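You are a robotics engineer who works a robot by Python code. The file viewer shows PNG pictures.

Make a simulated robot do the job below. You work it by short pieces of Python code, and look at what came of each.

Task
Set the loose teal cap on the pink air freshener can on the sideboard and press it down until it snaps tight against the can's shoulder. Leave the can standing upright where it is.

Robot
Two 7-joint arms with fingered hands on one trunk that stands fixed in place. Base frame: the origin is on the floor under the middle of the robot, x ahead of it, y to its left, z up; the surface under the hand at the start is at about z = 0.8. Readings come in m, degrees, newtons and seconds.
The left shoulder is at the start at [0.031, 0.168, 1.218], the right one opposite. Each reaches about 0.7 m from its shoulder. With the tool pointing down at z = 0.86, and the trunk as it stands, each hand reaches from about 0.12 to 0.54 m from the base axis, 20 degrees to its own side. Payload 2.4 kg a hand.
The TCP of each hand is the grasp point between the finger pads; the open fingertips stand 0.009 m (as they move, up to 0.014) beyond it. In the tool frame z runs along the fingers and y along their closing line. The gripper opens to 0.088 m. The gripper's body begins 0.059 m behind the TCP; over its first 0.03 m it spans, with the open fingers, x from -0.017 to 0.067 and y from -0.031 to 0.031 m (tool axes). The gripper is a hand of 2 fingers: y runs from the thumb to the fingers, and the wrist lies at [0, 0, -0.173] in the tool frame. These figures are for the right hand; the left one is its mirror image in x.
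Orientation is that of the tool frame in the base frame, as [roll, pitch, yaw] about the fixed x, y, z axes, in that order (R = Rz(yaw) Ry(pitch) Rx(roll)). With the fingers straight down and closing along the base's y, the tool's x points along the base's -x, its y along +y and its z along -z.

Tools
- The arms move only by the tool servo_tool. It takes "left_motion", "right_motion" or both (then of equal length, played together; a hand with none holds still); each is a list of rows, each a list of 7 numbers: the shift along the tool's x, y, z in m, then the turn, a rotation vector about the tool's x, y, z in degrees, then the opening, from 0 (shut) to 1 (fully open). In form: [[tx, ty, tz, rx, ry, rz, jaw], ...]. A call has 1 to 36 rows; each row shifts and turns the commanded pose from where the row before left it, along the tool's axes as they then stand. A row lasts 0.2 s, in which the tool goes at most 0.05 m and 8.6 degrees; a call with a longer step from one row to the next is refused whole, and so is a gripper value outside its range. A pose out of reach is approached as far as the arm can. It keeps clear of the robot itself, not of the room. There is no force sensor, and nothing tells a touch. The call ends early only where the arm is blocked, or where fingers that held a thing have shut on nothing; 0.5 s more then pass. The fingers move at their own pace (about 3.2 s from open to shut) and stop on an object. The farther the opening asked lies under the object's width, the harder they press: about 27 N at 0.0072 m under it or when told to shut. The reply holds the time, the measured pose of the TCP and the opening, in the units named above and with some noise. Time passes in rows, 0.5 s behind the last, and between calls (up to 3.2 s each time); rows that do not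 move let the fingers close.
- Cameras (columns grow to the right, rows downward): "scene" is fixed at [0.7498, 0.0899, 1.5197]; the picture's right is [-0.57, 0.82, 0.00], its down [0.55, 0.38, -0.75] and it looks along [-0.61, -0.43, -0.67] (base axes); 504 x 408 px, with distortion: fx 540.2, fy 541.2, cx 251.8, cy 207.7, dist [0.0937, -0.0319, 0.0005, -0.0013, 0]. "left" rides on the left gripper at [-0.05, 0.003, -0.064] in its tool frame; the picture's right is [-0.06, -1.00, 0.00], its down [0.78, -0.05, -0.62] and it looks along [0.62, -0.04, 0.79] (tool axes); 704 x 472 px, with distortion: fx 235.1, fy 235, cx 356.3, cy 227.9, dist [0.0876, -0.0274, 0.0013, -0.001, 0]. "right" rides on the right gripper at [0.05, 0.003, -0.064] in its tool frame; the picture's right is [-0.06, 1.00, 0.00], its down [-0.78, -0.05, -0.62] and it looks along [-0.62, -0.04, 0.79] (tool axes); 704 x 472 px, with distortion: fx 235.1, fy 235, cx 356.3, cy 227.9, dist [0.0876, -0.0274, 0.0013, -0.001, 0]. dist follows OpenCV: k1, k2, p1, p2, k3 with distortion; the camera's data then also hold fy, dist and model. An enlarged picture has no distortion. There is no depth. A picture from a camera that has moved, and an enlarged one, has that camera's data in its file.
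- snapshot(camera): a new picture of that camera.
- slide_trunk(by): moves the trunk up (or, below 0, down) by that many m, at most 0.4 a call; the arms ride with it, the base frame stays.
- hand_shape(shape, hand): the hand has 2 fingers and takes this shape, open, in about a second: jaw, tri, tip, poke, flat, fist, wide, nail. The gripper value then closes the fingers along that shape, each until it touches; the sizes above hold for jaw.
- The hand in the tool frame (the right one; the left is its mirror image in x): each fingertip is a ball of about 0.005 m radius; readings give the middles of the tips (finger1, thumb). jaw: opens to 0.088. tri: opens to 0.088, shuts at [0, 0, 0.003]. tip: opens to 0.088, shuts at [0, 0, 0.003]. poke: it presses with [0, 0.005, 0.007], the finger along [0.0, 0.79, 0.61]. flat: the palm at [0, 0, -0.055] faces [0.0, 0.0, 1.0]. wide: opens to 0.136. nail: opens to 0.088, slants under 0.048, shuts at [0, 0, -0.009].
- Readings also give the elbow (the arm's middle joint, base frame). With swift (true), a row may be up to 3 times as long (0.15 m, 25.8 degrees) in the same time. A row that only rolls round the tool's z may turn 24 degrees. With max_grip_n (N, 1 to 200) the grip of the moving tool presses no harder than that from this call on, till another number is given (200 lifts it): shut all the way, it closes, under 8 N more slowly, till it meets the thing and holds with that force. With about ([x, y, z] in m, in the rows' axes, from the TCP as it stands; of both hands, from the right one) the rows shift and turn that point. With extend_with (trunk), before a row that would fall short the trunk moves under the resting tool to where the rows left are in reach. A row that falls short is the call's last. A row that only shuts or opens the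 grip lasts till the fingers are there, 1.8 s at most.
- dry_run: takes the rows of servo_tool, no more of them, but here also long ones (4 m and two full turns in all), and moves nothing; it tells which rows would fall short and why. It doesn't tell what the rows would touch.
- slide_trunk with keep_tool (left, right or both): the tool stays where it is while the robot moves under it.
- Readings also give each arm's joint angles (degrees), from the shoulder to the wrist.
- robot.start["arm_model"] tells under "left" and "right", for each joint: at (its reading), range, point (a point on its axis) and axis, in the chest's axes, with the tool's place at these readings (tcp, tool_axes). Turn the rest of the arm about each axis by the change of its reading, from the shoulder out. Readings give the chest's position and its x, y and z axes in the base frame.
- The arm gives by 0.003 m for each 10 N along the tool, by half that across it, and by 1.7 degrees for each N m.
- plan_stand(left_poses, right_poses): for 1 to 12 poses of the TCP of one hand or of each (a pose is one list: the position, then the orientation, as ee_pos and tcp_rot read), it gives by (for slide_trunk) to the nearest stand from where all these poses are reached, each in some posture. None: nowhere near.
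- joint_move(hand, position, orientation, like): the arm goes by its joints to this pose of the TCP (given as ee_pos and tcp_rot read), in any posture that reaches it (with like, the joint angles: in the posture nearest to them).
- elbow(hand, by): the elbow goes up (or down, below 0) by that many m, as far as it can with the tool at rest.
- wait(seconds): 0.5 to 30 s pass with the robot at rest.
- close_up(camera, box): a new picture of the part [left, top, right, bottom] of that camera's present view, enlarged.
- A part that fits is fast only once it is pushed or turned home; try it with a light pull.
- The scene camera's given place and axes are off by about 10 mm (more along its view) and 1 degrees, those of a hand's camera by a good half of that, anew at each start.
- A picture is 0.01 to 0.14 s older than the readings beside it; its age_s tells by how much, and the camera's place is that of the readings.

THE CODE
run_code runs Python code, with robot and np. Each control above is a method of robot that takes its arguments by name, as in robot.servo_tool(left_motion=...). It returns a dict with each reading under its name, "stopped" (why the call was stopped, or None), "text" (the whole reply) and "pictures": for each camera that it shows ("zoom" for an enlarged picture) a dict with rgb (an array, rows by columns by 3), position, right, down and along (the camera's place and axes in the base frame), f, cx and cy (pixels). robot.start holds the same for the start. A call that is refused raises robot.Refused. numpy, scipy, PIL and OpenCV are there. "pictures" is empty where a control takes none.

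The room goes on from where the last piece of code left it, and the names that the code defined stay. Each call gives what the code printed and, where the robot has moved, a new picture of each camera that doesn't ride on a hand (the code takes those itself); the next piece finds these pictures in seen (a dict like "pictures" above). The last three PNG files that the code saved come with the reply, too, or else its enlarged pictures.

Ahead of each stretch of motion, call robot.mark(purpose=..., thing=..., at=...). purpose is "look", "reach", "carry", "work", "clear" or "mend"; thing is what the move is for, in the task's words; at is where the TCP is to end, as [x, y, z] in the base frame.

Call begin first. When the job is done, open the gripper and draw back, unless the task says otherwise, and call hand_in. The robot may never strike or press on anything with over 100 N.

Request:
begin()

```text
The code runs in /workdir/runs/start0.
time_s: 0.0
left_ee_pos: [0.3578, -0.0149, 1.1367]
left_tcp_rot: [179.9, -0.2, -180.0]
left_width: 0.0878
left_shape: jaw
left_fingertips: [[-0.0001, 0.0489, 0.0037], [-0.0004, -0.0501, 0.0029]]
left_joint angles: [87.4, 13.7, -64.2, 98.4, -91.8, 115.0, -6.8]
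left_elbow: [0.2984, 0.2084, 1.2074]
right_ee_pos: [0.237, -0.268, 1.1549]
right_tcp_rot: [180.0, -0.1, -179.9]
right_width: 0.0879
right_shape: jaw
right_fingertips: [[0.0003, 0.0489, 0.0044], [-0.0004, -0.0484, 0.0033]]
right_joint angles: [62.5, 82.3, -28.2, 134.9, 110.9, -114.9, -35.0]
right_elbow: [0.0821, -0.4337, 1.2121]
trunk travel left (down, up): [-0.448, 0.402]
chest position: [0.0157, -0.0015, 1.219]
chest axes: [[0.9988, 0.0005, -0.0483], [-0.0004, 1.0, 0.0014], [0.0483, -0.0014, 0.9988]]
at 0 s; pictures: scene
```

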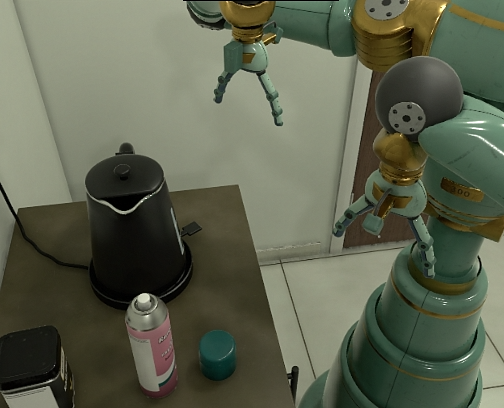

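```python
import numpy as np, cv2
from PIL import Image
print(robot.start.keys())
print({k:(v if k!='rgb' else v.shape) for k,v in robot.start['pictures']['scene'].items()})
print(robot.start['arm_model'])
z=robot.close_up(camera='scene',box=[110,280,250,408])
Z0=z['pictures']['zoom']
print(z['text'])
print({k:(v if k!='rgb' else v.shape) for k,v in Z0.items()})
Image.fromarray(Z0['rgb']).save('z0.png')
L0=robot.snapshot(camera='left')['pictures']['left']
R0=robot.snapshot(camera='right')['pictures']['right']
Image.fromarray(L0['rgb']).save('l0.png')
Image.fromarray(R0['rgb']).save('r0.png')
for P in (L0,R0): print({k:(v if k!='rgb' else v.shape) for k,v in P.items()})
```

```text
dict_keys(['stopped', 'text', 'time_s', 'left_ee_pos', 'left_tcp_rot', 'left_width', 'left_shape', 'left_fingertips', 'left_joint angles', 'left_elbow', 'right_ee_pos', 'right_tcp_rot', 'right_width', 'right_shape', 'right_fingertips', 'right_joint angles', 'right_elbow', 'trunk travel left (down, up)', 'chest position', 'chest axes', 'pictures', 'arm_model'])
{'position': array([0.7498, 0.0899, 1.5197]), 'right': array([-0.5729,  0.8196,  0.    ]), 'down': array([ 0.546 ,  0.3817, -0.7458]), 'along': array([-0.6112, -0.4273, -0.6662]), 'f': 540.2, 'cx': 251.8, 'cy': 207.7, 'fy': 541.2, 'dist': array([ 0.0937, -0.0319,  0.0005, -0.0013,  0.    ]), 'model': 'radial', 'age_s': 0.106, 'rgb': (408, 504, 3)}
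{'left': {'at': [87.4, 13.71, -64.21, 98.43, -91.8, 114.96, -6.84], 'range': [[-66.0, 170.0], [-23.0, 147.0], [-147.0, 147.0], [2.0, 144.0], [-164.0, 164.0], [-115.0, 115.0], [-172.0, 172.0]], 'point': [[0.0164, 0.1054, 0.0001], [0.0164, 0.1695, 0.0], [0.0951, 0.1887, -0.0033], [0.2852, 0.2095, 0.0005], [0.3195, 0.1406, 0.0353], [0.3342, -0.012, 0.108], [0.337, -0.0121, 0.0531]], 'axis': [[-0.0001, -1.0, 0.0014], [0.0425, 0.0014, 0.9991], [-0.9706, -0.2369, 0.0416], [0.0648, -0.4239, -0.9034], [-0.0869, 0.8994, -0.4283], [0.9916, 0.1195, 0.0498], [-0.0503, 0.0017, 0.9987]], 'slides': [False, False, False, False, False, False, False], 'tcp': [0.3429, -0.0123, -0.0649], 'tool_axes': [[-0.9987, -0.0005, -0.0503], [-0.0004, 1.0, -0.0017], [0.0503, -0.0017, -0.9987]]}, 'right': {'at': [62.54, 82.34, -28.17, 134.94, 110.94, -114.94, -34.98], 'range': [[-66.0, 170.0], [-23.0, 147.0], [-147.0, 147.0], [2.0, 144.0], [-164.0, 164.0], [-115.0, 115.0], [-172.0, 172.0]], 'point': [[0.0164, -0.1021, 0.0004], [0.0164, -0.1661, 0.0005], [0.026, -0.2466, -0.0043], [0.0709, -0.4324, 0.0], [0.1288, -0.3909, 0.0454], [0.2131, -0.2644, 0.1209], [0.2159, -0.2646, 0.0659]], 'axis': [[-0.0001, -1.0, 0.0014], [-0.4585, -0.0012, -0.8887], [0.1184, -0.9912, -0.0598], [-0.56, -0.1163, 0.8203], [0.4968, 0.7452, 0.4448], [0.8194, -0.5717, 0.0426], [0.05, -0.0029, -0.9987]], 'slides': [False, False, False, False, False, False, False], 'tcp': [0.2218, -0.2649, -0.052], 'tool_axes': [[-0.9987, -0.002, -0.05], [-0.0018, 1.0, -0.003], [0.05, -0.0029, -0.9987]]}}
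3.24 times; it has an f, cx and cy of its own
{'position': array([0.7498, 0.0899, 1.5197]), 'right': array([-0.5729,  0.8196,  0.    ]), 'down': array([ 0.546 ,  0.3817, -0.7458]), 'along': array([-0.6112, -0.4273, -0.6662]), 'f': 1752.1, 'cx': 482.4, 'cy': -232.2, 'age_s': 0.106, 'rgb': (408, 504, 3)}
{'position': array([ 0.4084, -0.012 ,  1.2006]), 'right': array([ 6.33e-02, -9.98e-01,  1.00e-04]), 'down': array([-0.785 , -0.0497,  0.6176]), 'along': array([-0.6164, -0.0391, -0.7864]), 'f': 235.1, 'cx': 356.3, 'cy': 227.9, 'fy': 235.0, 'dist': array([ 0.0876, -0.0274,  0.0013, -0.001 ,  0.    ]), 'model': 'radial', 'age_s': 0.039, 'rgb': (472, 704, 3)}
{'position': array([ 0.1872, -0.2647,  1.219 ]), 'right': array([6.040e-02, 9.981e-01, 7.000e-04]), 'down': array([ 0.7853, -0.048 ,  0.6172]), 'along': array([ 0.6162, -0.0368, -0.7868]), 'f': 235.1, 'cx': 356.3, 'cy': 227.9, 'fy': 235.0, 'dist': array([ 0.0876, -0.0274,  0.0013, -0.001 ,  0.    ]), 'model': 'radial', 'age_s': 0.029, 'rgb': (472, 704, 3)}
at 0 s; pictures: z0.png, l0.png, r0.png
```

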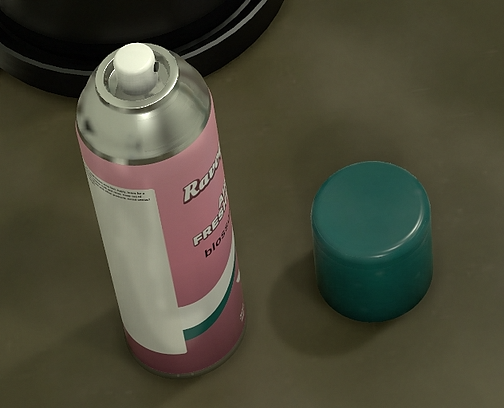

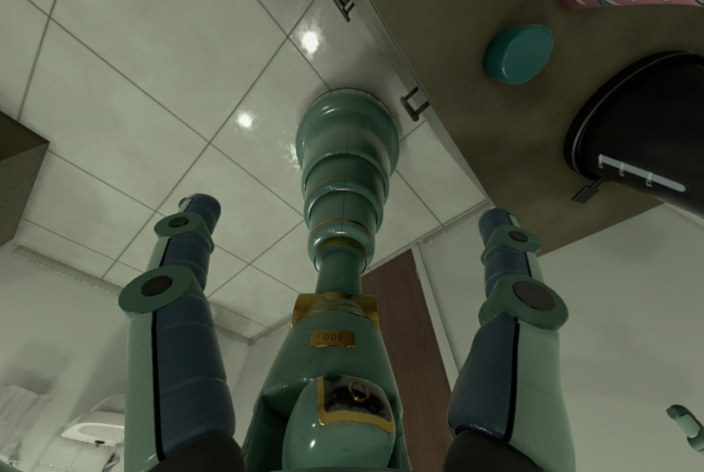

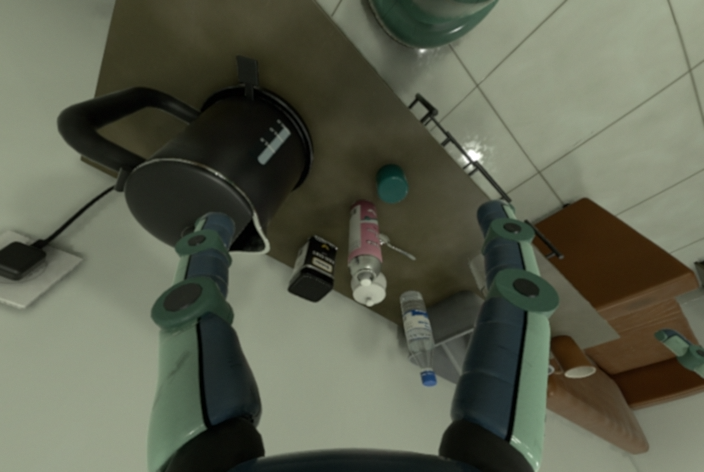

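```python
def zoom(cam,box,name):
    P=robot.close_up(camera=cam,box=box)['pictures']['zoom']
    Image.fromarray(P['rgb']).save(name+'.png')
    print(name,{k:(v if k!='rgb' else v.shape) for k,v in P.items()})
    return P
ZR0=zoom('right',[310,155,450,315],'zr0')
ZL0=zoom('left',[460,0,610,100],'zl0')
ZS1=zoom('scene',[110,280,194,348],'zs1')
```

```text
zr0 {'position': array([ 0.1872, -0.2647,  1.219 ]), 'right': array([6.040e-02, 9.981e-01, 7.000e-04]), 'down': array([ 0.7853, -0.048 ,  0.6172]), 'along': array([ 0.6162, -0.0368, -0.7868]), 'f': 703.0, 'cx': 282.3, 'cy': 216.4, 'age_s': 0.029, 'rgb': (474, 704, 3)}
zl0 {'position': array([ 0.4084, -0.012 ,  1.2006]), 'right': array([ 6.33e-02, -9.98e-01,  1.00e-04]), 'down': array([-0.785 , -0.0497,  0.6176]), 'along': array([-0.6164, -0.0391, -0.7864]), 'f': 1168.7, 'cx': -486.2, 'cy': 1073.1, 'age_s': 0.039, 'rgb': (474, 704, 3)}
zs1 {'position': array([0.7498, 0.0899, 1.5197]), 'right': array([-0.5729,  0.8196,  0.    ]), 'down': array([ 0.546 ,  0.3817, -0.7458]), 'along': array([-0.6112, -0.4273, -0.6662]), 'f': 3271.1, 'cx': 850.7, 'cy': -433.4, 'age_s': 0.106, 'rgb': (408, 504, 3)}
at 0 s; pictures: zr0.png, zl0.png, zs1.png
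```

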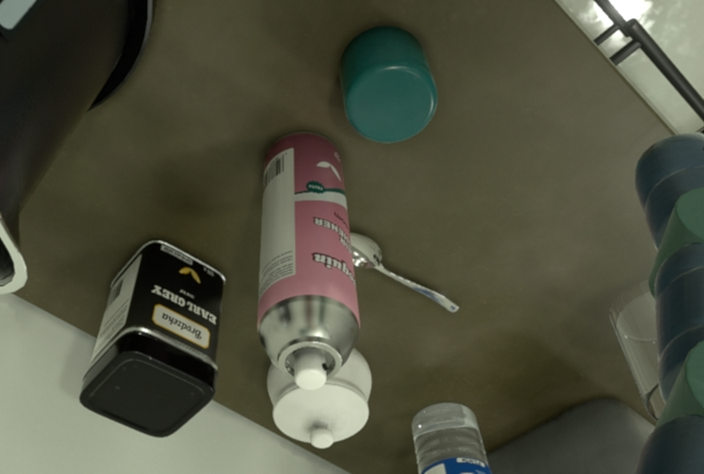

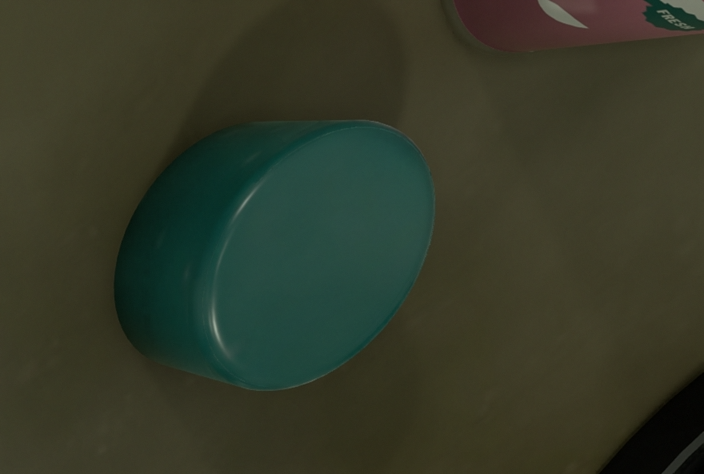

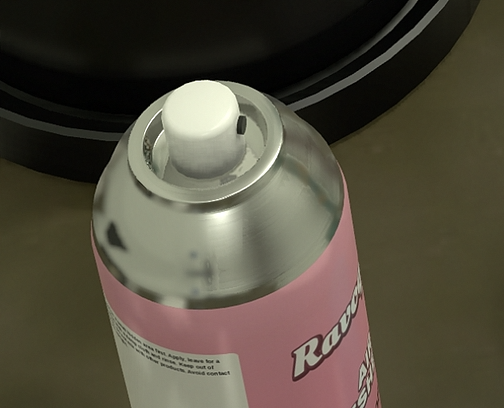

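```python
from scipy.spatial.transform import Rotation as Rot
from scipy.optimize import least_squares
def ray(P,u,v):
    if 'dist' in P:
        K=np.array([[P['f'],0,P['cx']],[0,P['fy'],P['cy']],[0,0,1]])
        x,y=cv2.undistortPoints(np.array([[[u,v]]],float),K,np.array(P['dist']))[0,0]
    else:
        x=(u-P['cx'])/P['f'];y=(v-P['cy'])/P['f']
    d=x*np.array(P['right'])+y*np.array(P['down'])+np.array(P['along'])
    return np.array(P['position']),d/np.linalg.norm(d)
def proj(P,X):
    X=np.atleast_2d(X)-np.array(P['position'])
    c=np.stack([X@P['right'],X@P['down'],X@P['along']],1)
    if 'dist' in P:
        K=np.array([[P['f'],0,P['cx']],[0,P['fy'],P['cy']],[0,0,1]])
        return cv2.projectPoints(c,np.zeros(3),np.zeros(3),K,np.array(P['dist']))[0][:,0]
    return np.stack([P['f']*c[:,0]/c[:,2]+P['cx'],P['f']*c[:,1]/c[:,2]+P['cy']],1)
def tri(obs):
    A=np.zeros((3,3));b=np.zeros(3)
    rs=[ray(*o) for o in obs]
    for o,d in rs:
        M=np.eye(3)-np.outer(d,d);A+=M;b+=M@o
    X=np.linalg.solve(A,b)
    return X,[np.linalg.norm(np.cross(X-o,d)) for o,d in rs]
def onz(P,u,v,z):
    o,d=ray(P,u,v);return o+d*(z-o[2])/d[2]
np.set_printoptions(precision=4,suppress=True)
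print('cap top',tri([(Z0,370.5,208),(ZR0,391,103),(ZL0,322,254)]))
print('cap top L/R',tri([(ZR0,391,103),(ZL0,322,254)]))
print('cap top S/R',tri([(Z0,370.5,208),(ZR0,391,103)]))
print('nozzle top',tri([(ZS1,200,107),(ZR0,310,378)]))
print('ring',tri([(ZS1,204,140),(ZR0,310,362)]))
for z in (0.78,0.8,0.82):
    print(z,onz(Z0,185,332,z),onz(ZR0,304,165,z),onz(Z0,374,276,z))
```

```text
cap top (array([ 0.4013, -0.2139,  0.8424]), [np.float64(0.0015485053139541948), np.float64(0.003116998782630278), np.float64(0.0019375307773610252)])
cap top L/R (array([ 0.4002, -0.213 ,  0.8444]), [np.float64(0.0023207800907230013), np.float64(0.002320780090722982)])
cap top S/R (array([ 0.4011, -0.2131,  0.8411]), [np.float64(0.0021947854578823426), np.float64(0.0021947854578823612)])
nozzle top (array([ 0.4749, -0.2672,  0.9864]), [np.float64(0.0007178585785725829), np.float64(0.0007178585785726933)])
ring (array([ 0.4753, -0.2671,  0.9757]), [np.float64(0.0003769999072909632), np.float64(0.00037699990729112834)])
0.78 [ 0.4738 -0.2721  0.78  ] [ 0.4831 -0.266   0.78  ] [ 0.4   -0.218  0.78 ]
0.8 [ 0.4813 -0.2623  0.8   ] [ 0.4696 -0.2659  0.8   ] [ 0.4094 -0.2096  0.8   ]
0.82 [ 0.4888 -0.2525  0.82  ] [ 0.4561 -0.2659  0.82  ] [ 0.4189 -0.2013  0.82  ]
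at 0 s; pictures: none, as the robot has not moved
```

```python
ZScap=zoom('scene',[176,322,260,390],'zscap')
ZRcap=zoom('right',[335,150,452,229],'zrcap')
ZRcan=zoom('right',[308,225,425,304],'zrcan')
```

```text
zscap {'position': array([0.7498, 0.0899, 1.5197]), 'right': array([-0.5729,  0.8196,  0.    ]), 'down': array([ 0.546 ,  0.3817, -0.7458]), 'along': array([-0.6112, -0.4273, -0.6662]), 'f': 3261.8, 'cx': 454.2, 'cy': -681.7, 'age_s': 0.106, 'rgb': (408, 504, 3)}
zrcap {'position': array([ 0.1872, -0.2647,  1.219 ]), 'right': array([0.0604, 0.9981, 0.0007]), 'down': array([ 0.7853, -0.048 ,  0.6172]), 'along': array([ 0.6162, -0.0368, -0.7868]), 'f': 1421.3, 'cx': 130.5, 'cy': 466.8, 'age_s': 0.029, 'rgb': (474, 704, 3)}
zrcan {'position': array([ 0.1872, -0.2647,  1.219 ]), 'right': array([0.0604, 0.9981, 0.0007]), 'down': array([ 0.7853, -0.048 ,  0.6172]), 'along': array([ 0.6162, -0.0368, -0.7868]), 'f': 1422.4, 'cx': 290.7, 'cy': 17.5, 'age_s': 0.029, 'rgb': (474, 704, 3)}
at 0 s; pictures: zscap.png, zrcap.png, zrcan.png
```

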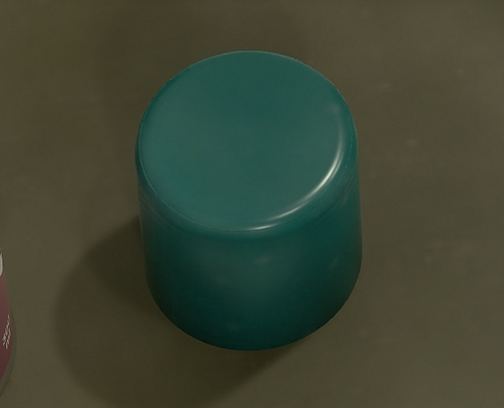

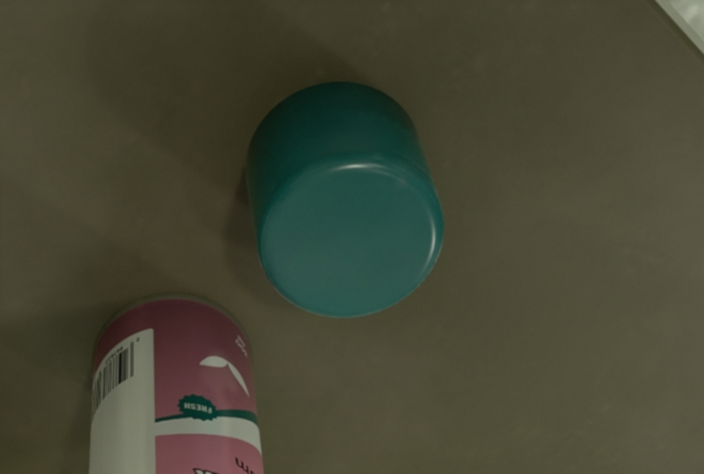

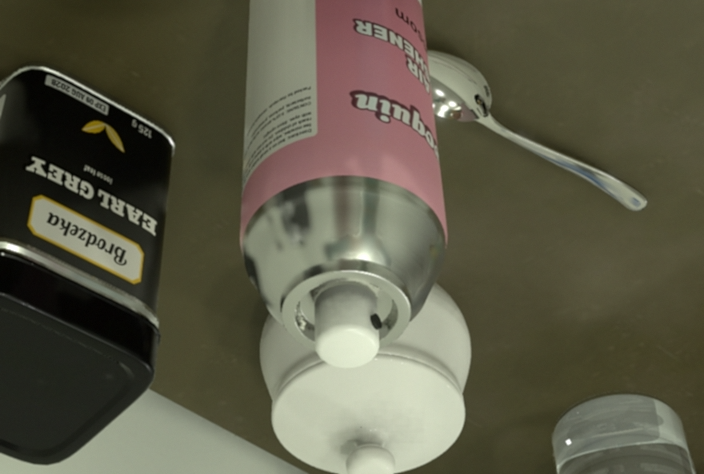

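```python
def teal_contour(P,seed,thr=None):
    im=cv2.GaussianBlur(P['rgb'].astype(np.float32),(0,0),1.0)
    s=(im[...,2]-im[...,0])/(im.sum(2)+10)
    m=(s>(-0.0 if thr is None else thr)).astype(np.uint8)
    m=cv2.morphologyEx(m,cv2.MORPH_OPEN,np.ones((3,3),np.uint8))
    n,lab=cv2.connectedComponents(m)
    m=(lab==lab[seed[1],seed[0]]).astype(np.uint8)
    c=max(cv2.findContours(m,cv2.RETR_EXTERNAL,cv2.CHAIN_APPROX_NONE)[0],key=len)[:,0].astype(float)
    return c
def rays(P,uv):
    uv=np.asarray(uv,float)
    if 'dist' in P:
        K=np.array([[P['f'],0,P['cx']],[0,P['fy'],P['cy']],[0,0,1]])
        xy=cv2.undistortPoints(uv[:,None,:],K,np.array(P['dist']))[:,0]
    else: xy=(uv-[P['cx'],P['cy']])/P['f']
    d=xy[:,:1]*P['right']+xy[:,1:]*P['down']+P['along']
    return np.array(P['position']),d/np.linalg.norm(d,axis=1,keepdims=True)
def cap_sdf(X,c,r,zt,zb,f):
    rho=np.linalg.norm(X[...,:2]-c,axis=-1);z=X[...,2]
    a=rho-(r-f);b=z-(zt-f)
    top=np.hypot(np.maximum(a,0),np.maximum(b,0))+np.minimum(np.maximum(a,b),0)-f
    a=rho-r;b=zb-z
    bot=np.hypot(np.maximum(a,0),np.maximum(b,0))+np.minimum(np.maximum(a,b),0)
    return np.where(z>(zt+zb)/2,top,bot)
def sil_res(o,d,sdf,cen,w=0.06):
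    t0=d@(np.array(cen)-o)
    lo=t0-w;hi=t0+w
    for i in range(40):
        m1=lo+(hi-lo)*0.382;m2=lo+(hi-lo)*0.618
        k=sdf(o+d*m1[:,None])<sdf(o+d*m2[:,None])
        hi=np.where(k,m2,hi);lo=np.where(k,lo,m1)
    return sdf(o+d*((lo+hi)/2)[:,None])
def adj(P,e):
    Q=dict(P);B=np.stack([P['right'],P['down'],P['along']],1)
    B2=B@Rot.from_rotvec(e[3:]).as_matrix()
    Q['position']=P['position']+B@e[:3];Q['right'],Q['down'],Q['along']=B2.T
    return Q
cS=teal_contour(ZScap,(250,150));cR=teal_contour(ZRcap,(350,240));cL=teal_contour(ZL0,(320,250))
ims=[]
for P,c in((ZScap,cS),(ZRcap,cR),(ZL0,cL)):
    im=P['rgb'].copy()
    for u,v in c[::4].astype(int): im[v,u]=(255,255,0)
    ims.append(im[:408,:504])
Image.fromarray(np.hstack(ims)).save('c.png')
def f(p):
    out=[]
    for i,(P,c) in enumerate(((ZScap,cS),(ZRcap,cR),(ZL0,cL))):
        e=p[6+6*i:12+6*i]
        o,d=rays(adj(P,e),c[::12])
        out.append(sil_res(o,d,lambda X:cap_sdf(X,p[:2],p[2],p[3],p[4],p[5]),[p[0],p[1],0.82])/0.0004)
        s=1 if i==0 else .55
        out.append(e/np.array([.006,.006,.01,.01,.01,.01])/s)
    X=p[24:27]
    out.append((proj(adj(ZS1,p[6:12]),X)[0]-[200,107])/2)
    out.append((proj(adj(ZRcan,p[12:18]),X)[0]-[347,346])/2)
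    return np.concatenate(out)
s=least_squares(f,np.r_[0.401,-0.214,0.027,0.842,0.79,0.004,np.zeros(18),.475,-.267,.986],x_scale=0.001,diff_step=None)
print(s.x[:6],s.x[6:24].reshape(3,6),s.x[24:],np.sqrt(np.mean(s.fun**2)))
fit0=s.x
```

```text
[ 0.3964 -0.2116  0.0269  0.8527  0.8019  0.0022] [[ 0.0024 -0.0054 -0.0077  0.0062  0.0056  0.003 ]
 [ 0.0042  0.0006 -0.0002 -0.0033 -0.0064 -0.009 ]
 [ 0.0047 -0.0008  0.0051 -0.004  -0.0007 -0.0006]] [ 0.4682 -0.2648  0.995 ] 0.6433346894349441
at 0 s; pictures: c.png
```

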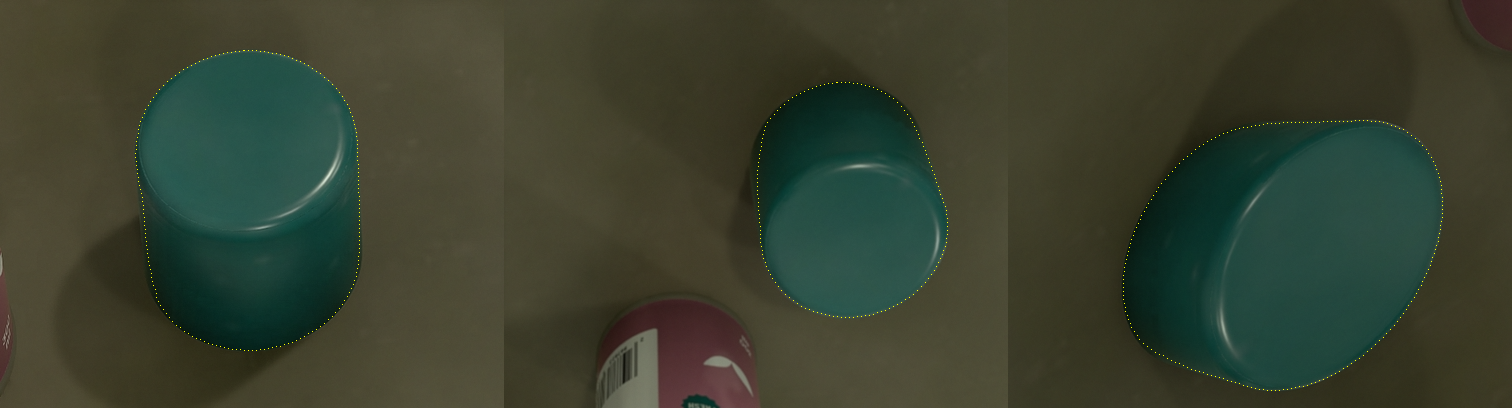

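```python
S0=robot.start['pictures']['scene']
print('spout',tri([(S0,124,213),(R0,268,251)]))
print('hinge',tri([(S0,126,150),(R0,120,180)]))
print('lever',tri([(S0,197,228),(R0,247,57)]))
def Rm(rpy): return Rot.from_euler('xyz',rpy,degrees=True)
def down(yaw): return Rm([180,0,yaw])
def rows_for(p0,R0_,poses):
    rows=[];p=np.array(p0,float);R=R0_
    for q,Q,j in poses:
        rows.append([*map(float,R.inv().apply(np.array(q)-p)),*map(float,(R.inv()*Q).as_rotvec(degrees=True)),float(j)])
        p=np.array(q,float);R=Q
    return rows
cur_p=np.array(robot.start['right_ee_pos']);cur_R=Rm(robot.start['right_tcp_rot'])
Y=144
way=[([0.398,-0.212,0.92],down(Y),1),([0.398,-0.212,0.825],down(Y),1),([0.398,-0.212,1.04],down(Y),1),([0.47,-0.266,1.04],down(Y),1),([0.47,-0.266,0.97],down(Y),1)]
for n in (1,2,5):
    r=robot.dry_run(right_motion=rows_for(cur_p,cur_R,way[:n]));print(r['text'])
```

```text
spout (array([ 0.3868, -0.3863,  1.0013]), [np.float64(0.0013294712485327665), np.float64(0.0013294712485328495)])
hinge (array([ 0.2807, -0.4867,  1.0084]), [np.float64(0.0027934502143582346), np.float64(0.0027934502143581092)])
lever (array([ 0.2024, -0.4177,  0.8067]), [np.float64(0.0017526798747802298), np.float64(0.0017526798747800202)])
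every row is in reach
right fingertips at the last pose, as now bent (base frame): [[0.426, -0.172, 0.916], [0.369, -0.251, 0.917]]
every row is in reach
right fingertips at the last pose, as now bent (base frame): [[0.426, -0.172, 0.821], [0.369, -0.251, 0.822]]
every row is in reach
right fingertips at the last pose, as now bent (base frame): [[0.498, -0.226, 0.967], [0.44, -0.305, 0.968]]
at 0 s; pictures: scene
```

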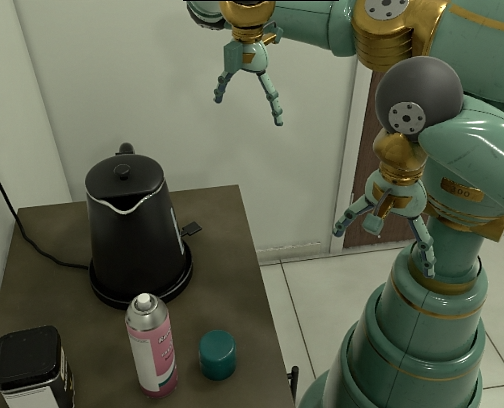

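```python
def ease(n,a=0.3):
    t=np.linspace(0,1,2001);v=np.minimum(1,np.minimum(t,1-t)/a);v=np.sin(v*np.pi/2)
    s=np.cumsum(v);s/=s[-1]
    return np.interp(np.arange(1,n+1)/n,t,s)
def bez(pts,n,a=0.3):
    from math import comb
    pts=np.array(pts,float);k=len(pts)-1;t=np.linspace(0,1,501)[:,None]
    C=sum(comb(k,i)*t**i*(1-t)**(k-i)*pts[i] for i in range(k+1))
    L=np.r_[0,np.cumsum(np.linalg.norm(np.diff(C,axis=0),axis=1))];L/=L[-1]
    s=ease(n,a)
    return np.stack([np.interp(s,L,C[:,i]) for i in range(3)],1),s
def path(ctrl,Rend,n,jaw,a=0.3):
    C,s=bez([cur_p,*ctrl],n,a);rv=(cur_R.inv()*Rend).as_rotvec()
    J=np.broadcast_to(jaw,(n,))
    return [(C[i],cur_R*Rot.from_rotvec(rv*s[i]),J[i]) for i in range(n)]
log=[]
def go(poses,**kw):
    global cur_p,cur_R
    r=robot.servo_tool(right_motion=rows_for(cur_p,cur_R,poses),**kw)
    cur_p=np.array(poses[-1][0],float);cur_R=poses[-1][1]
    log.append(r)
    print('stopped',r['stopped'],'cmd',cur_p)
    for k in ('time_s','right_ee_pos','right_tcp_rot','right_width','right_fingertips','right_joint angles','right_elbow','chest position'): print(' ',k,r.get(k))
    return r
robot.mark(purpose='reach',thing='teal cap',at=[0.398,-0.212,0.825])
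r=go(path([[0.33,-0.22,1.10],[0.385,-0.208,1.04],[0.392,-0.209,0.93]],down(Y),11,1))
R1=robot.snapshot(camera='right')['pictures']['right'];Image.fromarray(R1['rgb']).save('r1.png')
print({k:(v if k!='rgb' else v.shape) for k,v in R1.items()})
```

```text
stopped None cmd [ 0.392 -0.209  0.93 ]
  time_s 2.8
  right_ee_pos [0.3905, -0.209, 0.9296]
  right_tcp_rot [179.8, -0.1, 144.1]
  right_width 0.0879
  right_fingertips [[0.0003, 0.0489, 0.0044], [0.0003, -0.0499, 0.0035]]
  right_joint angles [59.4, 52.1, -69.1, 100.2, 69.5, -87.2, -9.2]
  right_elbow [0.1914, -0.3684, 1.1261]
  chest position [0.0159, -0.0016, 1.2195]
{'position': array([ 0.3526, -0.1762,  0.9931]), 'right': array([0.6356, 0.772 , 0.0044]), 'down': array([ 0.6055, -0.5021,  0.6174]), 'along': array([ 0.4789, -0.3898, -0.7866]), 'f': 235.1, 'cx': 356.3, 'cy': 227.9, 'fy': 235.0, 'dist': array([ 0.0876, -0.0274,  0.0013, -0.001 ,  0.    ]), 'model': 'radial', 'age_s': 0.033, 'rgb': (472, 704, 3)}
at 3 s; pictures: scene, r1.png
```

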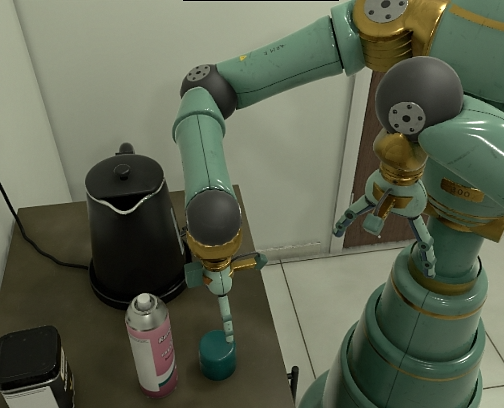

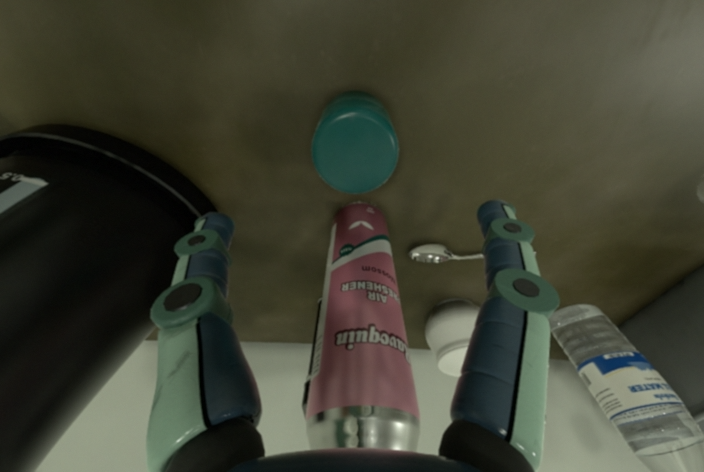

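```python
Z1cap=zoom('right',[270,85,440,200],'z1cap')
Z1can=zoom('right',[260,190,470,465],'z1can')
Z1S=zoom('scene',[170,250,280,390],'z1s')
```

```text
z1cap {'position': array([ 0.3526, -0.1762,  0.9931]), 'right': array([0.6356, 0.772 , 0.0044]), 'down': array([ 0.6055, -0.5021,  0.6174]), 'along': array([ 0.4789, -0.3898, -0.7866]), 'f': 984.7, 'cx': 356.9, 'cy': 586.8, 'age_s': 0.033, 'rgb': (474, 704, 3)}
z1can {'position': array([ 0.3526, -0.1762,  0.9931]), 'right': array([0.6356, 0.772 , 0.0044]), 'down': array([ 0.6055, -0.5021,  0.6174]), 'along': array([ 0.4789, -0.3898, -0.7866]), 'f': 425.7, 'cx': 336.5, 'cy': 68.5, 'age_s': 0.033, 'rgb': (474, 704, 3)}
z1s {'position': array([0.7498, 0.0899, 1.5197]), 'right': array([-0.5729,  0.8196,  0.    ]), 'down': array([ 0.546 ,  0.3817, -0.7458]), 'along': array([-0.6112, -0.4273, -0.6662]), 'f': 1598.9, 'cx': 330.8, 'cy': -124.7, 'age_s': 0.043, 'rgb': (408, 504, 3)}
at 3 s; pictures: z1cap.png, z1can.png, z1s.png
```

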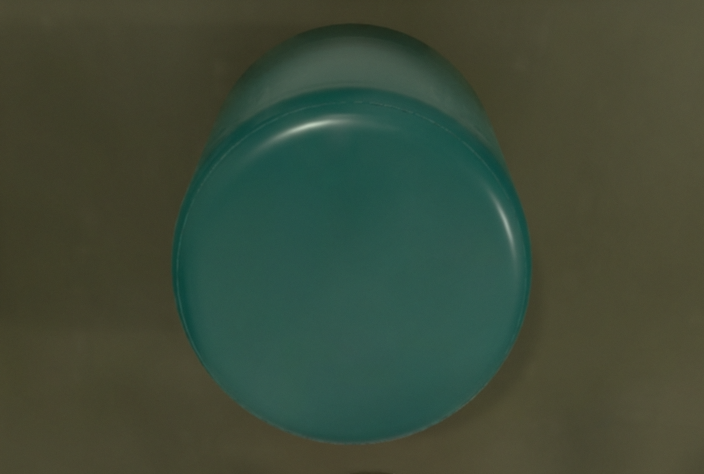

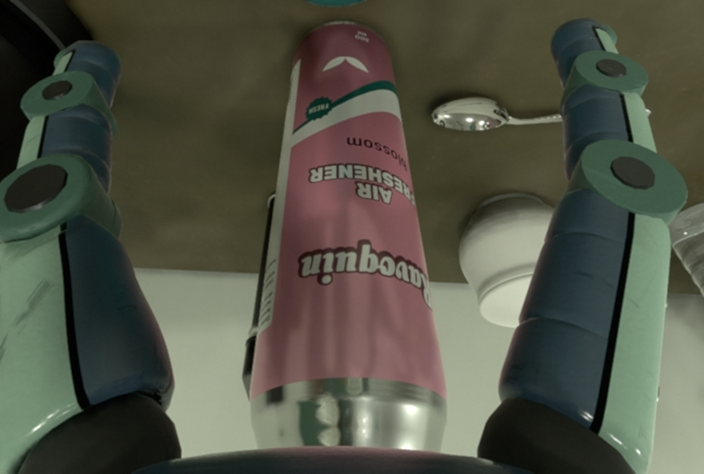

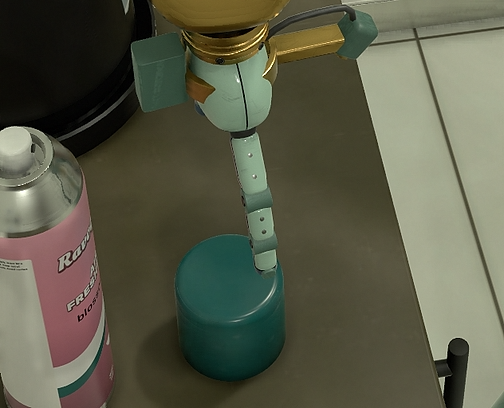

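```python
def pink_contour(P,seed,thr=0.06):
    im=cv2.GaussianBlur(P['rgb'].astype(np.float32),(0,0),0.8)
    s=(im[...,0]-im[...,1])/(im.sum(2)+10)
    m=(s>thr).astype(np.uint8)
    n,lab=cv2.connectedComponents(m)
    m=(lab==lab[seed[1],seed[0]]).astype(np.uint8)
    return m
def green_contour(P,seed,thr=0.05):
    im=cv2.GaussianBlur(P['rgb'].astype(np.float32),(0,0),1.0)
    s=(im[...,1]-im[...,0])/(im.sum(2)+10)
    m=(s>thr).astype(np.uint8)
    m=cv2.morphologyEx(m,cv2.MORPH_OPEN,np.ones((3,3),np.uint8))
    n,lab=cv2.connectedComponents(m)
    m=(lab==lab[seed[1],seed[0]]).astype(np.uint8)
    return max(cv2.findContours(m,cv2.RETR_EXTERNAL,cv2.CHAIN_APPROX_NONE)[0],key=len)[:,0].astype(float)
def show(P,*pts):
    im=P['rgb'].copy()
    for c,col in zip(pts,[(255,255,0),(255,0,0),(0,255,255),(0,255,0),(255,0,255)]):
        for u,v in np.round(c).astype(int):
            if 0<=v<im.shape[0] and 0<=u<im.shape[1]: im[v,u]=col
    return im
c1=green_contour(Z1cap,(350,280),0.045)
def colscan(m,cols,last): return np.array([[u,(np.nonzero(m[:,u])[0][-1]+.5 if last else np.nonzero(m[:,u])[0][0]-.5)] for u in cols])
def rowscan(m,rws,last): return np.array([[(np.nonzero(m[v])[0][-1]+.5 if last else np.nonzero(m[v])[0][0]-.5),v] for v in rws])
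m=pink_contour(Z1can,(350,330))
sh1=colscan(m,range(262,438,5),True); sd1=np.vstack([rowscan(m,range(335,388,4),False),rowscan(m,range(310,388,4),True),rowscan(m,range(125,160,4),True)])
m=pink_contour(Z1can,(320,50)); sd1=np.vstack([sd1,rowscan(m,range(55,85,4),True)])
m=pink_contour(ZRcan,(350,150))
sh0=colscan(m,range(256,436,5),True); sd0=np.vstack([rowscan(m,range(198,235,4),False),rowscan(m,range(165,225,4),True),rowscan(m,range(2,40,4),True)])
m=pink_contour(ZS1,(250,330))
shS=colscan(m,range(100,335,6),False); sdS=np.vstack([rowscan(m,range(262,305,4),False),rowscan(m,range(205,270,4),True)])
def pad(im): 
    o=np.zeros((474,704,3),np.uint8);o[:im.shape[0],:im.shape[1]]=im;return o
Image.fromarray(np.vstack([np.hstack([show(Z1cap,c1[::3]),show(Z1can,sh1,sd1)]),np.hstack([show(ZRcan,sh0,sd0),pad(show(ZS1,shS,sdS))])])).save('c.png')
def circ_res(P,uv,c,r,z):
    th=np.linspace(0,2*np.pi,721)
    o,d=rays(P,uv)
    C=np.stack([c[0]+r*np.cos(th),c[1]+r*np.sin(th),np.full_like(th,z)],1)-o
    tz=(z-o[2])/d[:,2];X=o+d*tz[:,None]
    rad=X[:,:2]-c;rho=np.linalg.norm(rad,axis=1);n=rad/rho[:,None]
    tang=np.stack([-n[:,1],n[:,0],0*rho],1);nn=np.cross(tang,d);nn/=np.linalg.norm(nn,axis=1,keepdims=True)
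    return (rho-r)*np.abs((nn[:,:2]*n).sum(1))
def side_res(P,uv,c,r):
    o,d=rays(P,uv);h=d[:,:2]/np.linalg.norm(d[:,:2],axis=1,keepdims=True);w=c-o[:2]
    return np.abs(h[:,0]*w[1]-h[:,1]*w[0])-r
SIG=np.array([.006,.006,.01,.01,.01,.01]);JIT=np.array([.0004,.0004,.0004,.0015,.0015,.0015])
def f(p,parts=False):
    cap=p[:6];eS=p[6:12];eR=p[12:18];eL=p[18:24];can=p[24:26];zn,zs,rc=p[26:29];j0=p[29:35];j1=p[35:41]
    out=[]
    for P,c,e in((ZScap,cS,eS),(ZRcap,cR,eR+j0),(ZL0,cL,eL),(Z1cap,c1,eR+j1)):
        o,d=rays(adj(P,e),c[::20])
        out.append(sil_res(o,d,lambda X:cap_sdf(X,cap[:2],*cap[2:]),[cap[0],cap[1],0.82])/0.0004)
    for P,sh,sd,e in((ZS1,shS,sdS,eS),(ZRcan,sh0,sd0,eR+j0),(Z1can,sh1,sd1,eR+j1)):
        Q=adj(P,e)
        out.append(circ_res(Q,sh[::2],can,rc,zs)/0.0004);out.append(side_res(Q,sd[::2],can,rc)/0.0004)
    X=np.r_[can,zn]
    out.append((proj(adj(ZS1,eS),X)[0]-[200,107])/2)
    out.append((proj(adj(ZRcan,eR+j0),X)[0]-[347,346])/2)
    out+=[eS/SIG,eR/SIG/.55,eL/SIG/.55,j0/JIT,j1/JIT]
    return out if parts else np.concatenate(out)
s=least_squares(f,np.r_[fit0[:27],0.955,0.026,np.zeros(12)],x_scale=0.001)
sd_=np.sqrt(np.diag(np.linalg.inv(s.jac.T@s.jac)))
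print(s.x[:6],sd_[:6]);print(s.x[6:24].reshape(3,6));print(sd_[6:24].reshape(3,6));print(s.x[24:29],sd_[24:29]);print(s.x[29:])
print([round(float(np.sqrt(np.mean(o**2))),2) for o in f(s.x,True)])
fit1=s.x
```

```text
Traceback (most recent call last):
  File "code9", line 62, in <module>
    sd_=np.sqrt(np.diag(np.linalg.inv(s.jac.T@s.jac)))
                        ~~~~~~~~~~~~~^^^^^^^^^^^^^^^
numpy.linalg.LinAlgError: Singular matrix
at 3 s; pictures: c.png
```

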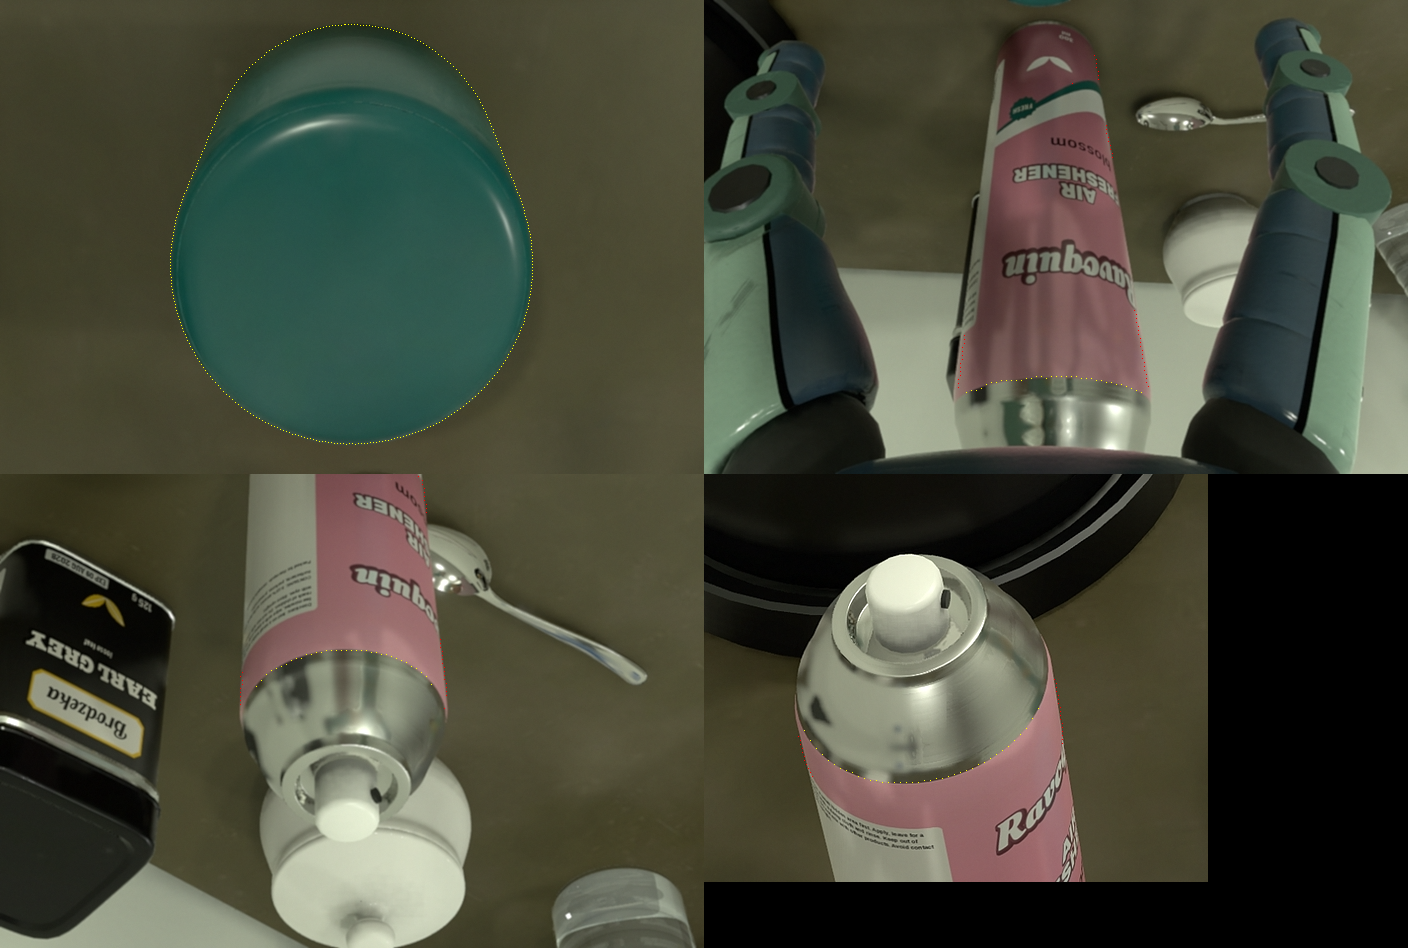

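```python
print(sdS[-17:].T)
m=pink_contour(ZS1,(250,330),0.075); m[:,385:]=0
sdS=np.vstack([rowscan(m,range(262,305,4),False),rowscan(m,range(205,270,4),True)]);print(sdS[-17:].T)
g=lambda p:np.r_[f(p),(p[5]-0.003)/0.001]
s=least_squares(g,np.r_[fit0[:27],0.955,0.026,np.zeros(12)],x_scale=0.001,loss='soft_l1',f_scale=2)
sd_=np.sqrt(np.diag(np.linalg.pinv(s.jac.T@s.jac)))
print(s.x[:6],sd_[:6]);print(s.x[6:24].reshape(3,6));print(sd_[6:24].reshape(3,6));print(s.x[24:29],sd_[24:29]);print(s.x[29:])
print([round(float(np.sqrt(np.mean(o**2))),2) for o in f(s.x,True)])
fit1=s.x
```

```text
[[350.5 351.5 351.5 352.5 353.5 353.5 354.5 355.5 355.5 356.5 356.5 357.5
  358.5 358.5 358.5 357.5 357.5]
 [205.  209.  213.  217.  221.  225.  229.  233.  237.  241.  245.  249.
  253.  257.  261.  265.  269. ]]
[[349.5 350.5 351.5 351.5 352.5 353.5 353.5 354.5 355.5 355.5 356.5 356.5
  357.5 358.5 358.5 357.5 357.5]
 [205.  209.  213.  217.  221.  225.  229.  233.  237.  241.  245.  249.
  253.  257.  261.  265.  269. ]]
[ 0.3983 -0.2096  0.0272  0.852   0.8008  0.0031] [0.0017 0.0018 0.0001 0.0032 0.0032 0.0009]
[[ 0.0005 -0.0011 -0.017   0.0108  0.007  -0.0046]
 [ 0.0039 -0.0011 -0.0019 -0.0121 -0.0019 -0.0054]
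 [ 0.0012 -0.0009  0.0019 -0.0037 -0.0008 -0.001 ]]
[[0.0034 0.004  0.0039 0.0047 0.0047 0.0059]
 [0.0021 0.0022 0.0027 0.0032 0.0032 0.004 ]
 [0.0023 0.0024 0.0029 0.0037 0.0049 0.0051]]
[ 0.4717 -0.2641  0.9935  0.9611  0.0275] [0.0016 0.0018 0.0031 0.003  0.0001]
[ 0.     -0.0002  0.0001  0.0018 -0.0007 -0.0003  0.      0.0002 -0.0001
 -0.003   0.0006 -0.0001]
[0.54, 1.08, 0.32, 0.36, 0.34, 0.63, 0.32, 0.91, 0.38, 7.07, 0.09, 0.16, 0.89, 1.12, 0.37, 0.59, 0.87]
at 3 s; pictures: none, as the robot has not moved
```

```python
res=side_res(adj(Z1can,fit1[12:18]+fit1[35:41]),sd1,fit1[24:26],fit1[28]);print(np.c_[sd1,res*1000][::3].T)
Z1F=zoom('scene',[185,285,269,353],'z1f')
Z1fl=zoom('right',[120,195,300,340],'z1fl')
Z1fr=zoom('right',[420,185,600,330],'z1fr')
```

```text
[[260.5    258.5    257.5    255.5    254.5    431.5    433.5    435.5
  437.5    439.5    441.5    443.5    402.5    405.5    408.5    391.5
  394.5   ]
 [335.     347.     359.     371.     383.     314.     326.     338.
  350.     362.     374.     386.     133.     145.     157.      63.
   75.    ]
 [ -0.5003  -0.3498  -0.4959  -0.351   -0.4918  -0.3921  -0.3714  -0.3514
   -0.3322  -0.3138  -0.296   -0.2789  -0.3346   0.1246   0.5574  -0.1804
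    0.3645]]
z1f {'position': array([0.7498, 0.0899, 1.5197]), 'right': array([-0.5729,  0.8196,  0.    ]), 'down': array([ 0.546 ,  0.3817, -0.7458]), 'along': array([-0.6112, -0.4273, -0.6662]), 'f': 3252.5, 'cx': 400.5, 'cy': -460.8, 'age_s': 0.043, 'rgb': (408, 504, 3)}
z1fl {'position': array([ 0.3526, -0.1762,  0.9931]), 'right': array([0.6356, 0.772 , 0.0044]), 'down': array([ 0.6055, -0.5021,  0.6174]), 'along': array([ 0.4789, -0.3898, -0.7866]), 'f': 782.9, 'cx': 814.6, 'cy': 108.9, 'age_s': 0.033, 'rgb': (474, 704, 3)}
z1fr {'position': array([ 0.3526, -0.1762,  0.9931]), 'right': array([0.6356, 0.772 , 0.0044]), 'down': array([ 0.6055, -0.5021,  0.6174]), 'along': array([ 0.4789, -0.3898, -0.7866]), 'f': 781.0, 'cx': -135.0, 'cy': 141.5, 'age_s': 0.033, 'rgb': (474, 704, 3)}
at 3 s; pictures: z1f.png, z1fl.png, z1fr.png
```

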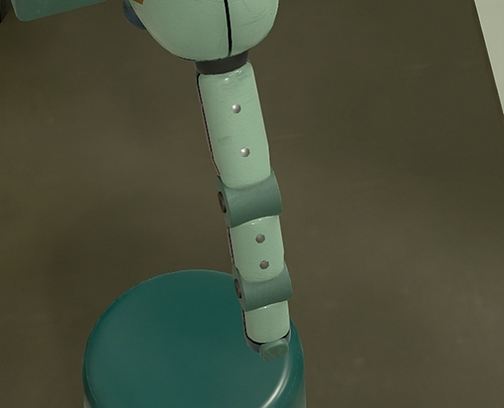

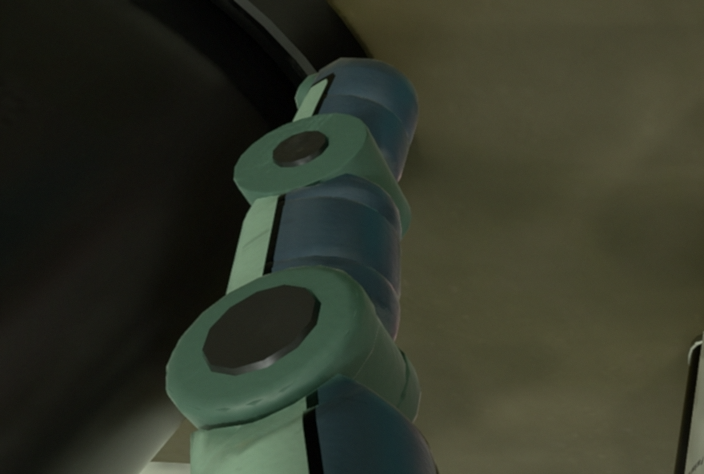

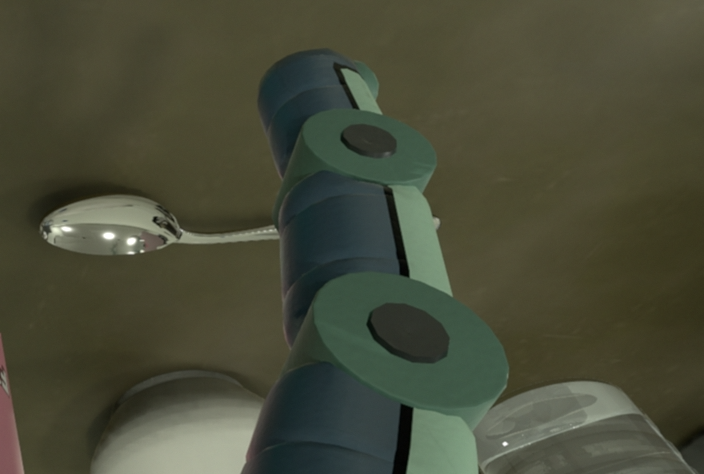

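```python
sd1=sd1[np.abs(res)<0.001]
T1=(np.array(log[0]['right_ee_pos']),Rm(log[0]['right_tcp_rot']))
# nominal right camera in the tool frame
def cam_tool(P,T):
    Q=dict(P);Ri=T[1].inv()
    Q['position']=Ri.apply(P['position']-T[0])
    for k in('right','down','along'):Q[k]=Ri.apply(np.array(P[k]))
    return Q
for P,T in((R1,T1),(R0,(np.array(robot.start['right_ee_pos']),Rm(robot.start['right_tcp_rot'])))):
    Q=cam_tool(P,T);print([Q[k] for k in('position','right','down','along')])
def W(T,x): return T[0]+T[1].apply(x)
def extra(p):
    eS=p[6:12];eR=p[12:18];a=p[41:44];b=p[44:47];n=p[47:50]
    L=adj(Z1fl,eR);Rr=adj(Z1fr,eR);M=np.array([1,-1,1])
    return [(proj(L,W(T1,a*M))[0]-[300,147])/4,(proj(Rr,W(T1,a))[0]-[370,139])/4,
     (proj(L,W(T1,b*M))[0]-[261,323])/4,(proj(Rr,W(T1,b))[0]-[410,332])/4,
     np.array([a[0]-0.007,b[0]-0.008])/0.002,
     (proj(L,W(T1,[0,-0.0495,0.0035]))[0]-[372,108])/10,(proj(Rr,W(T1,[0,0.049,0.0035]))[0]-[305,98])/10,
     (proj(adj(Z1F,eS),W(T1,n))[0]-[274,349])/2,(n-[0,0.0545,0.002])/[0.0005,0.001,0.002]]
g=lambda p:np.r_[f(p),(p[5]-0.003)/0.001,np.concatenate(extra(p))]
s=least_squares(g,np.r_[fit1,0.007,0.049,-0.012,0.008,0.045,-0.035,0,0.0545,0.002],x_scale=0.001,loss='soft_l1',f_scale=2)
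sd_=np.sqrt(np.diag(np.linalg.pinv(s.jac.T@s.jac)))
print(s.x[:6],sd_[:6]);print(s.x[6:24].reshape(3,6));print(sd_[6:24].reshape(3,6));print(s.x[24:29],sd_[24:29]);print(s.x[29:])
print([round(float(np.sqrt(np.mean(o**2))),2) for o in f(s.x,True)],extra(s.x))
fit2=s.x
```

```text
[array([ 0.05  ,  0.0046, -0.0634]), array([-0.0622,  0.9981, -0.001 ]), array([-0.7838, -0.0495, -0.6189]), array([-0.6179, -0.0377,  0.7854])]
[array([ 0.0499,  0.0034, -0.064 ]), array([-0.0621,  0.998 , -0.0008]), array([-0.7841, -0.0494, -0.6186]), array([-0.6175, -0.0379,  0.7857])]
[ 0.3948 -0.2125  0.0272  0.8538  0.8026  0.0031] [0.0006 0.0005 0.0001 0.0014 0.0013 0.0009]
[[ 0.002  -0.0021 -0.0152  0.0149  0.0044 -0.006 ]
 [-0.0008 -0.0006 -0.0037 -0.009   0.0023 -0.012 ]
 [ 0.0029  0.0021  0.0028 -0.0051  0.0004  0.0017]]
[[0.0027 0.0035 0.0029 0.0044 0.0044 0.0057]
 [0.0003 0.0008 0.001  0.0029 0.0023 0.0028]
 [0.002  0.0016 0.0017 0.0038 0.0049 0.0051]]
[ 0.4687 -0.2663  0.995   0.9627  0.0274] [0.0006 0.0006 0.0012 0.0011 0.0001]
[ 0.0001 -0.0003  0.      0.0027  0.0001 -0.0001  0.0001  0.0002 -0.0001
 -0.0044  0.0004 -0.0004  0.0077  0.0459 -0.0121  0.0069  0.0391 -0.0316
 -0.0002  0.0544  0.0022]
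[0.53, 1.1, 0.32, 0.36, 0.34, 0.67, 0.32, 0.84, 0.38, 0.96, 0.03, 0.13, 0.94, 1.16, 0.63, 0.82, 1.24] [array([ 0.3422, -0.4213]), array([0.341 , 0.4227]), array([-0.4597,  0.9694]), array([-0.4647, -0.9497]), array([ 0.3256, -0.5622]), array([ 0.0534, -0.2122]), array([-0.1085,  0.6886]), array([ 0.3469, -0.0496]), array([-0.3937, -0.143 ,  0.1056])]
at 3 s; pictures: none, as the robot has not moved
```

```python
G=np.array([0.3955,-0.212,0.833])
robot.mark(purpose='reach',thing='teal cap',at=G.tolist())
r=go(path([[0.3955,-0.212,0.89],G],down(Y),6,np.linspace(0.97,0.8,6)))
R2=robot.snapshot(camera='right');print(R2['text']);R2=R2['pictures']['right'];Image.fromarray(R2['rgb']).save('r2.png')
Z2cap=zoom('right',[200,110,510,380],'z2cap')
Z2S=zoom('scene',[165,300,275,390],'z2s')
```

```text
stopped None cmd [ 0.3955 -0.212   0.833 ]
  time_s 5.2
  right_ee_pos [0.3938, -0.2103, 0.8319]
  right_tcp_rot [179.8, -0.1, 144.1]
  right_width 0.069
  right_fingertips [[-0.0005, 0.041, 0.0026], [0.0004, -0.0414, 0.0032]]
  right_joint angles [50.7, 45.8, -72.4, 86.0, 62.2, -74.3, -14.6]
  right_elbow [0.1912, -0.3407, 1.0855]
  chest position [0.0159, -0.0016, 1.2195]
taken
z2cap {'position': array([ 0.3546, -0.1799,  0.8971]), 'right': array([0.6355, 0.7721, 0.0043]), 'down': array([ 0.6056, -0.5018,  0.6175]), 'along': array([ 0.4789, -0.3899, -0.7865]), 'f': 423.0, 'cx': 353.6, 'cy': 208.5, 'age_s': 0.038, 'rgb': (474, 704, 3)}
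z2s {'position': array([0.7498, 0.0899, 1.5197]), 'right': array([-0.5729,  0.8196,  0.    ]), 'down': array([ 0.546 ,  0.3817, -0.7458]), 'along': array([-0.6112, -0.4273, -0.6662]), 'f': 2488.0, 'cx': 397.2, 'cy': -421.6, 'age_s': 0.082, 'rgb': (408, 504, 3)}
at 5 s; pictures: scene, r2.png, z2cap.png, z2s.png
```

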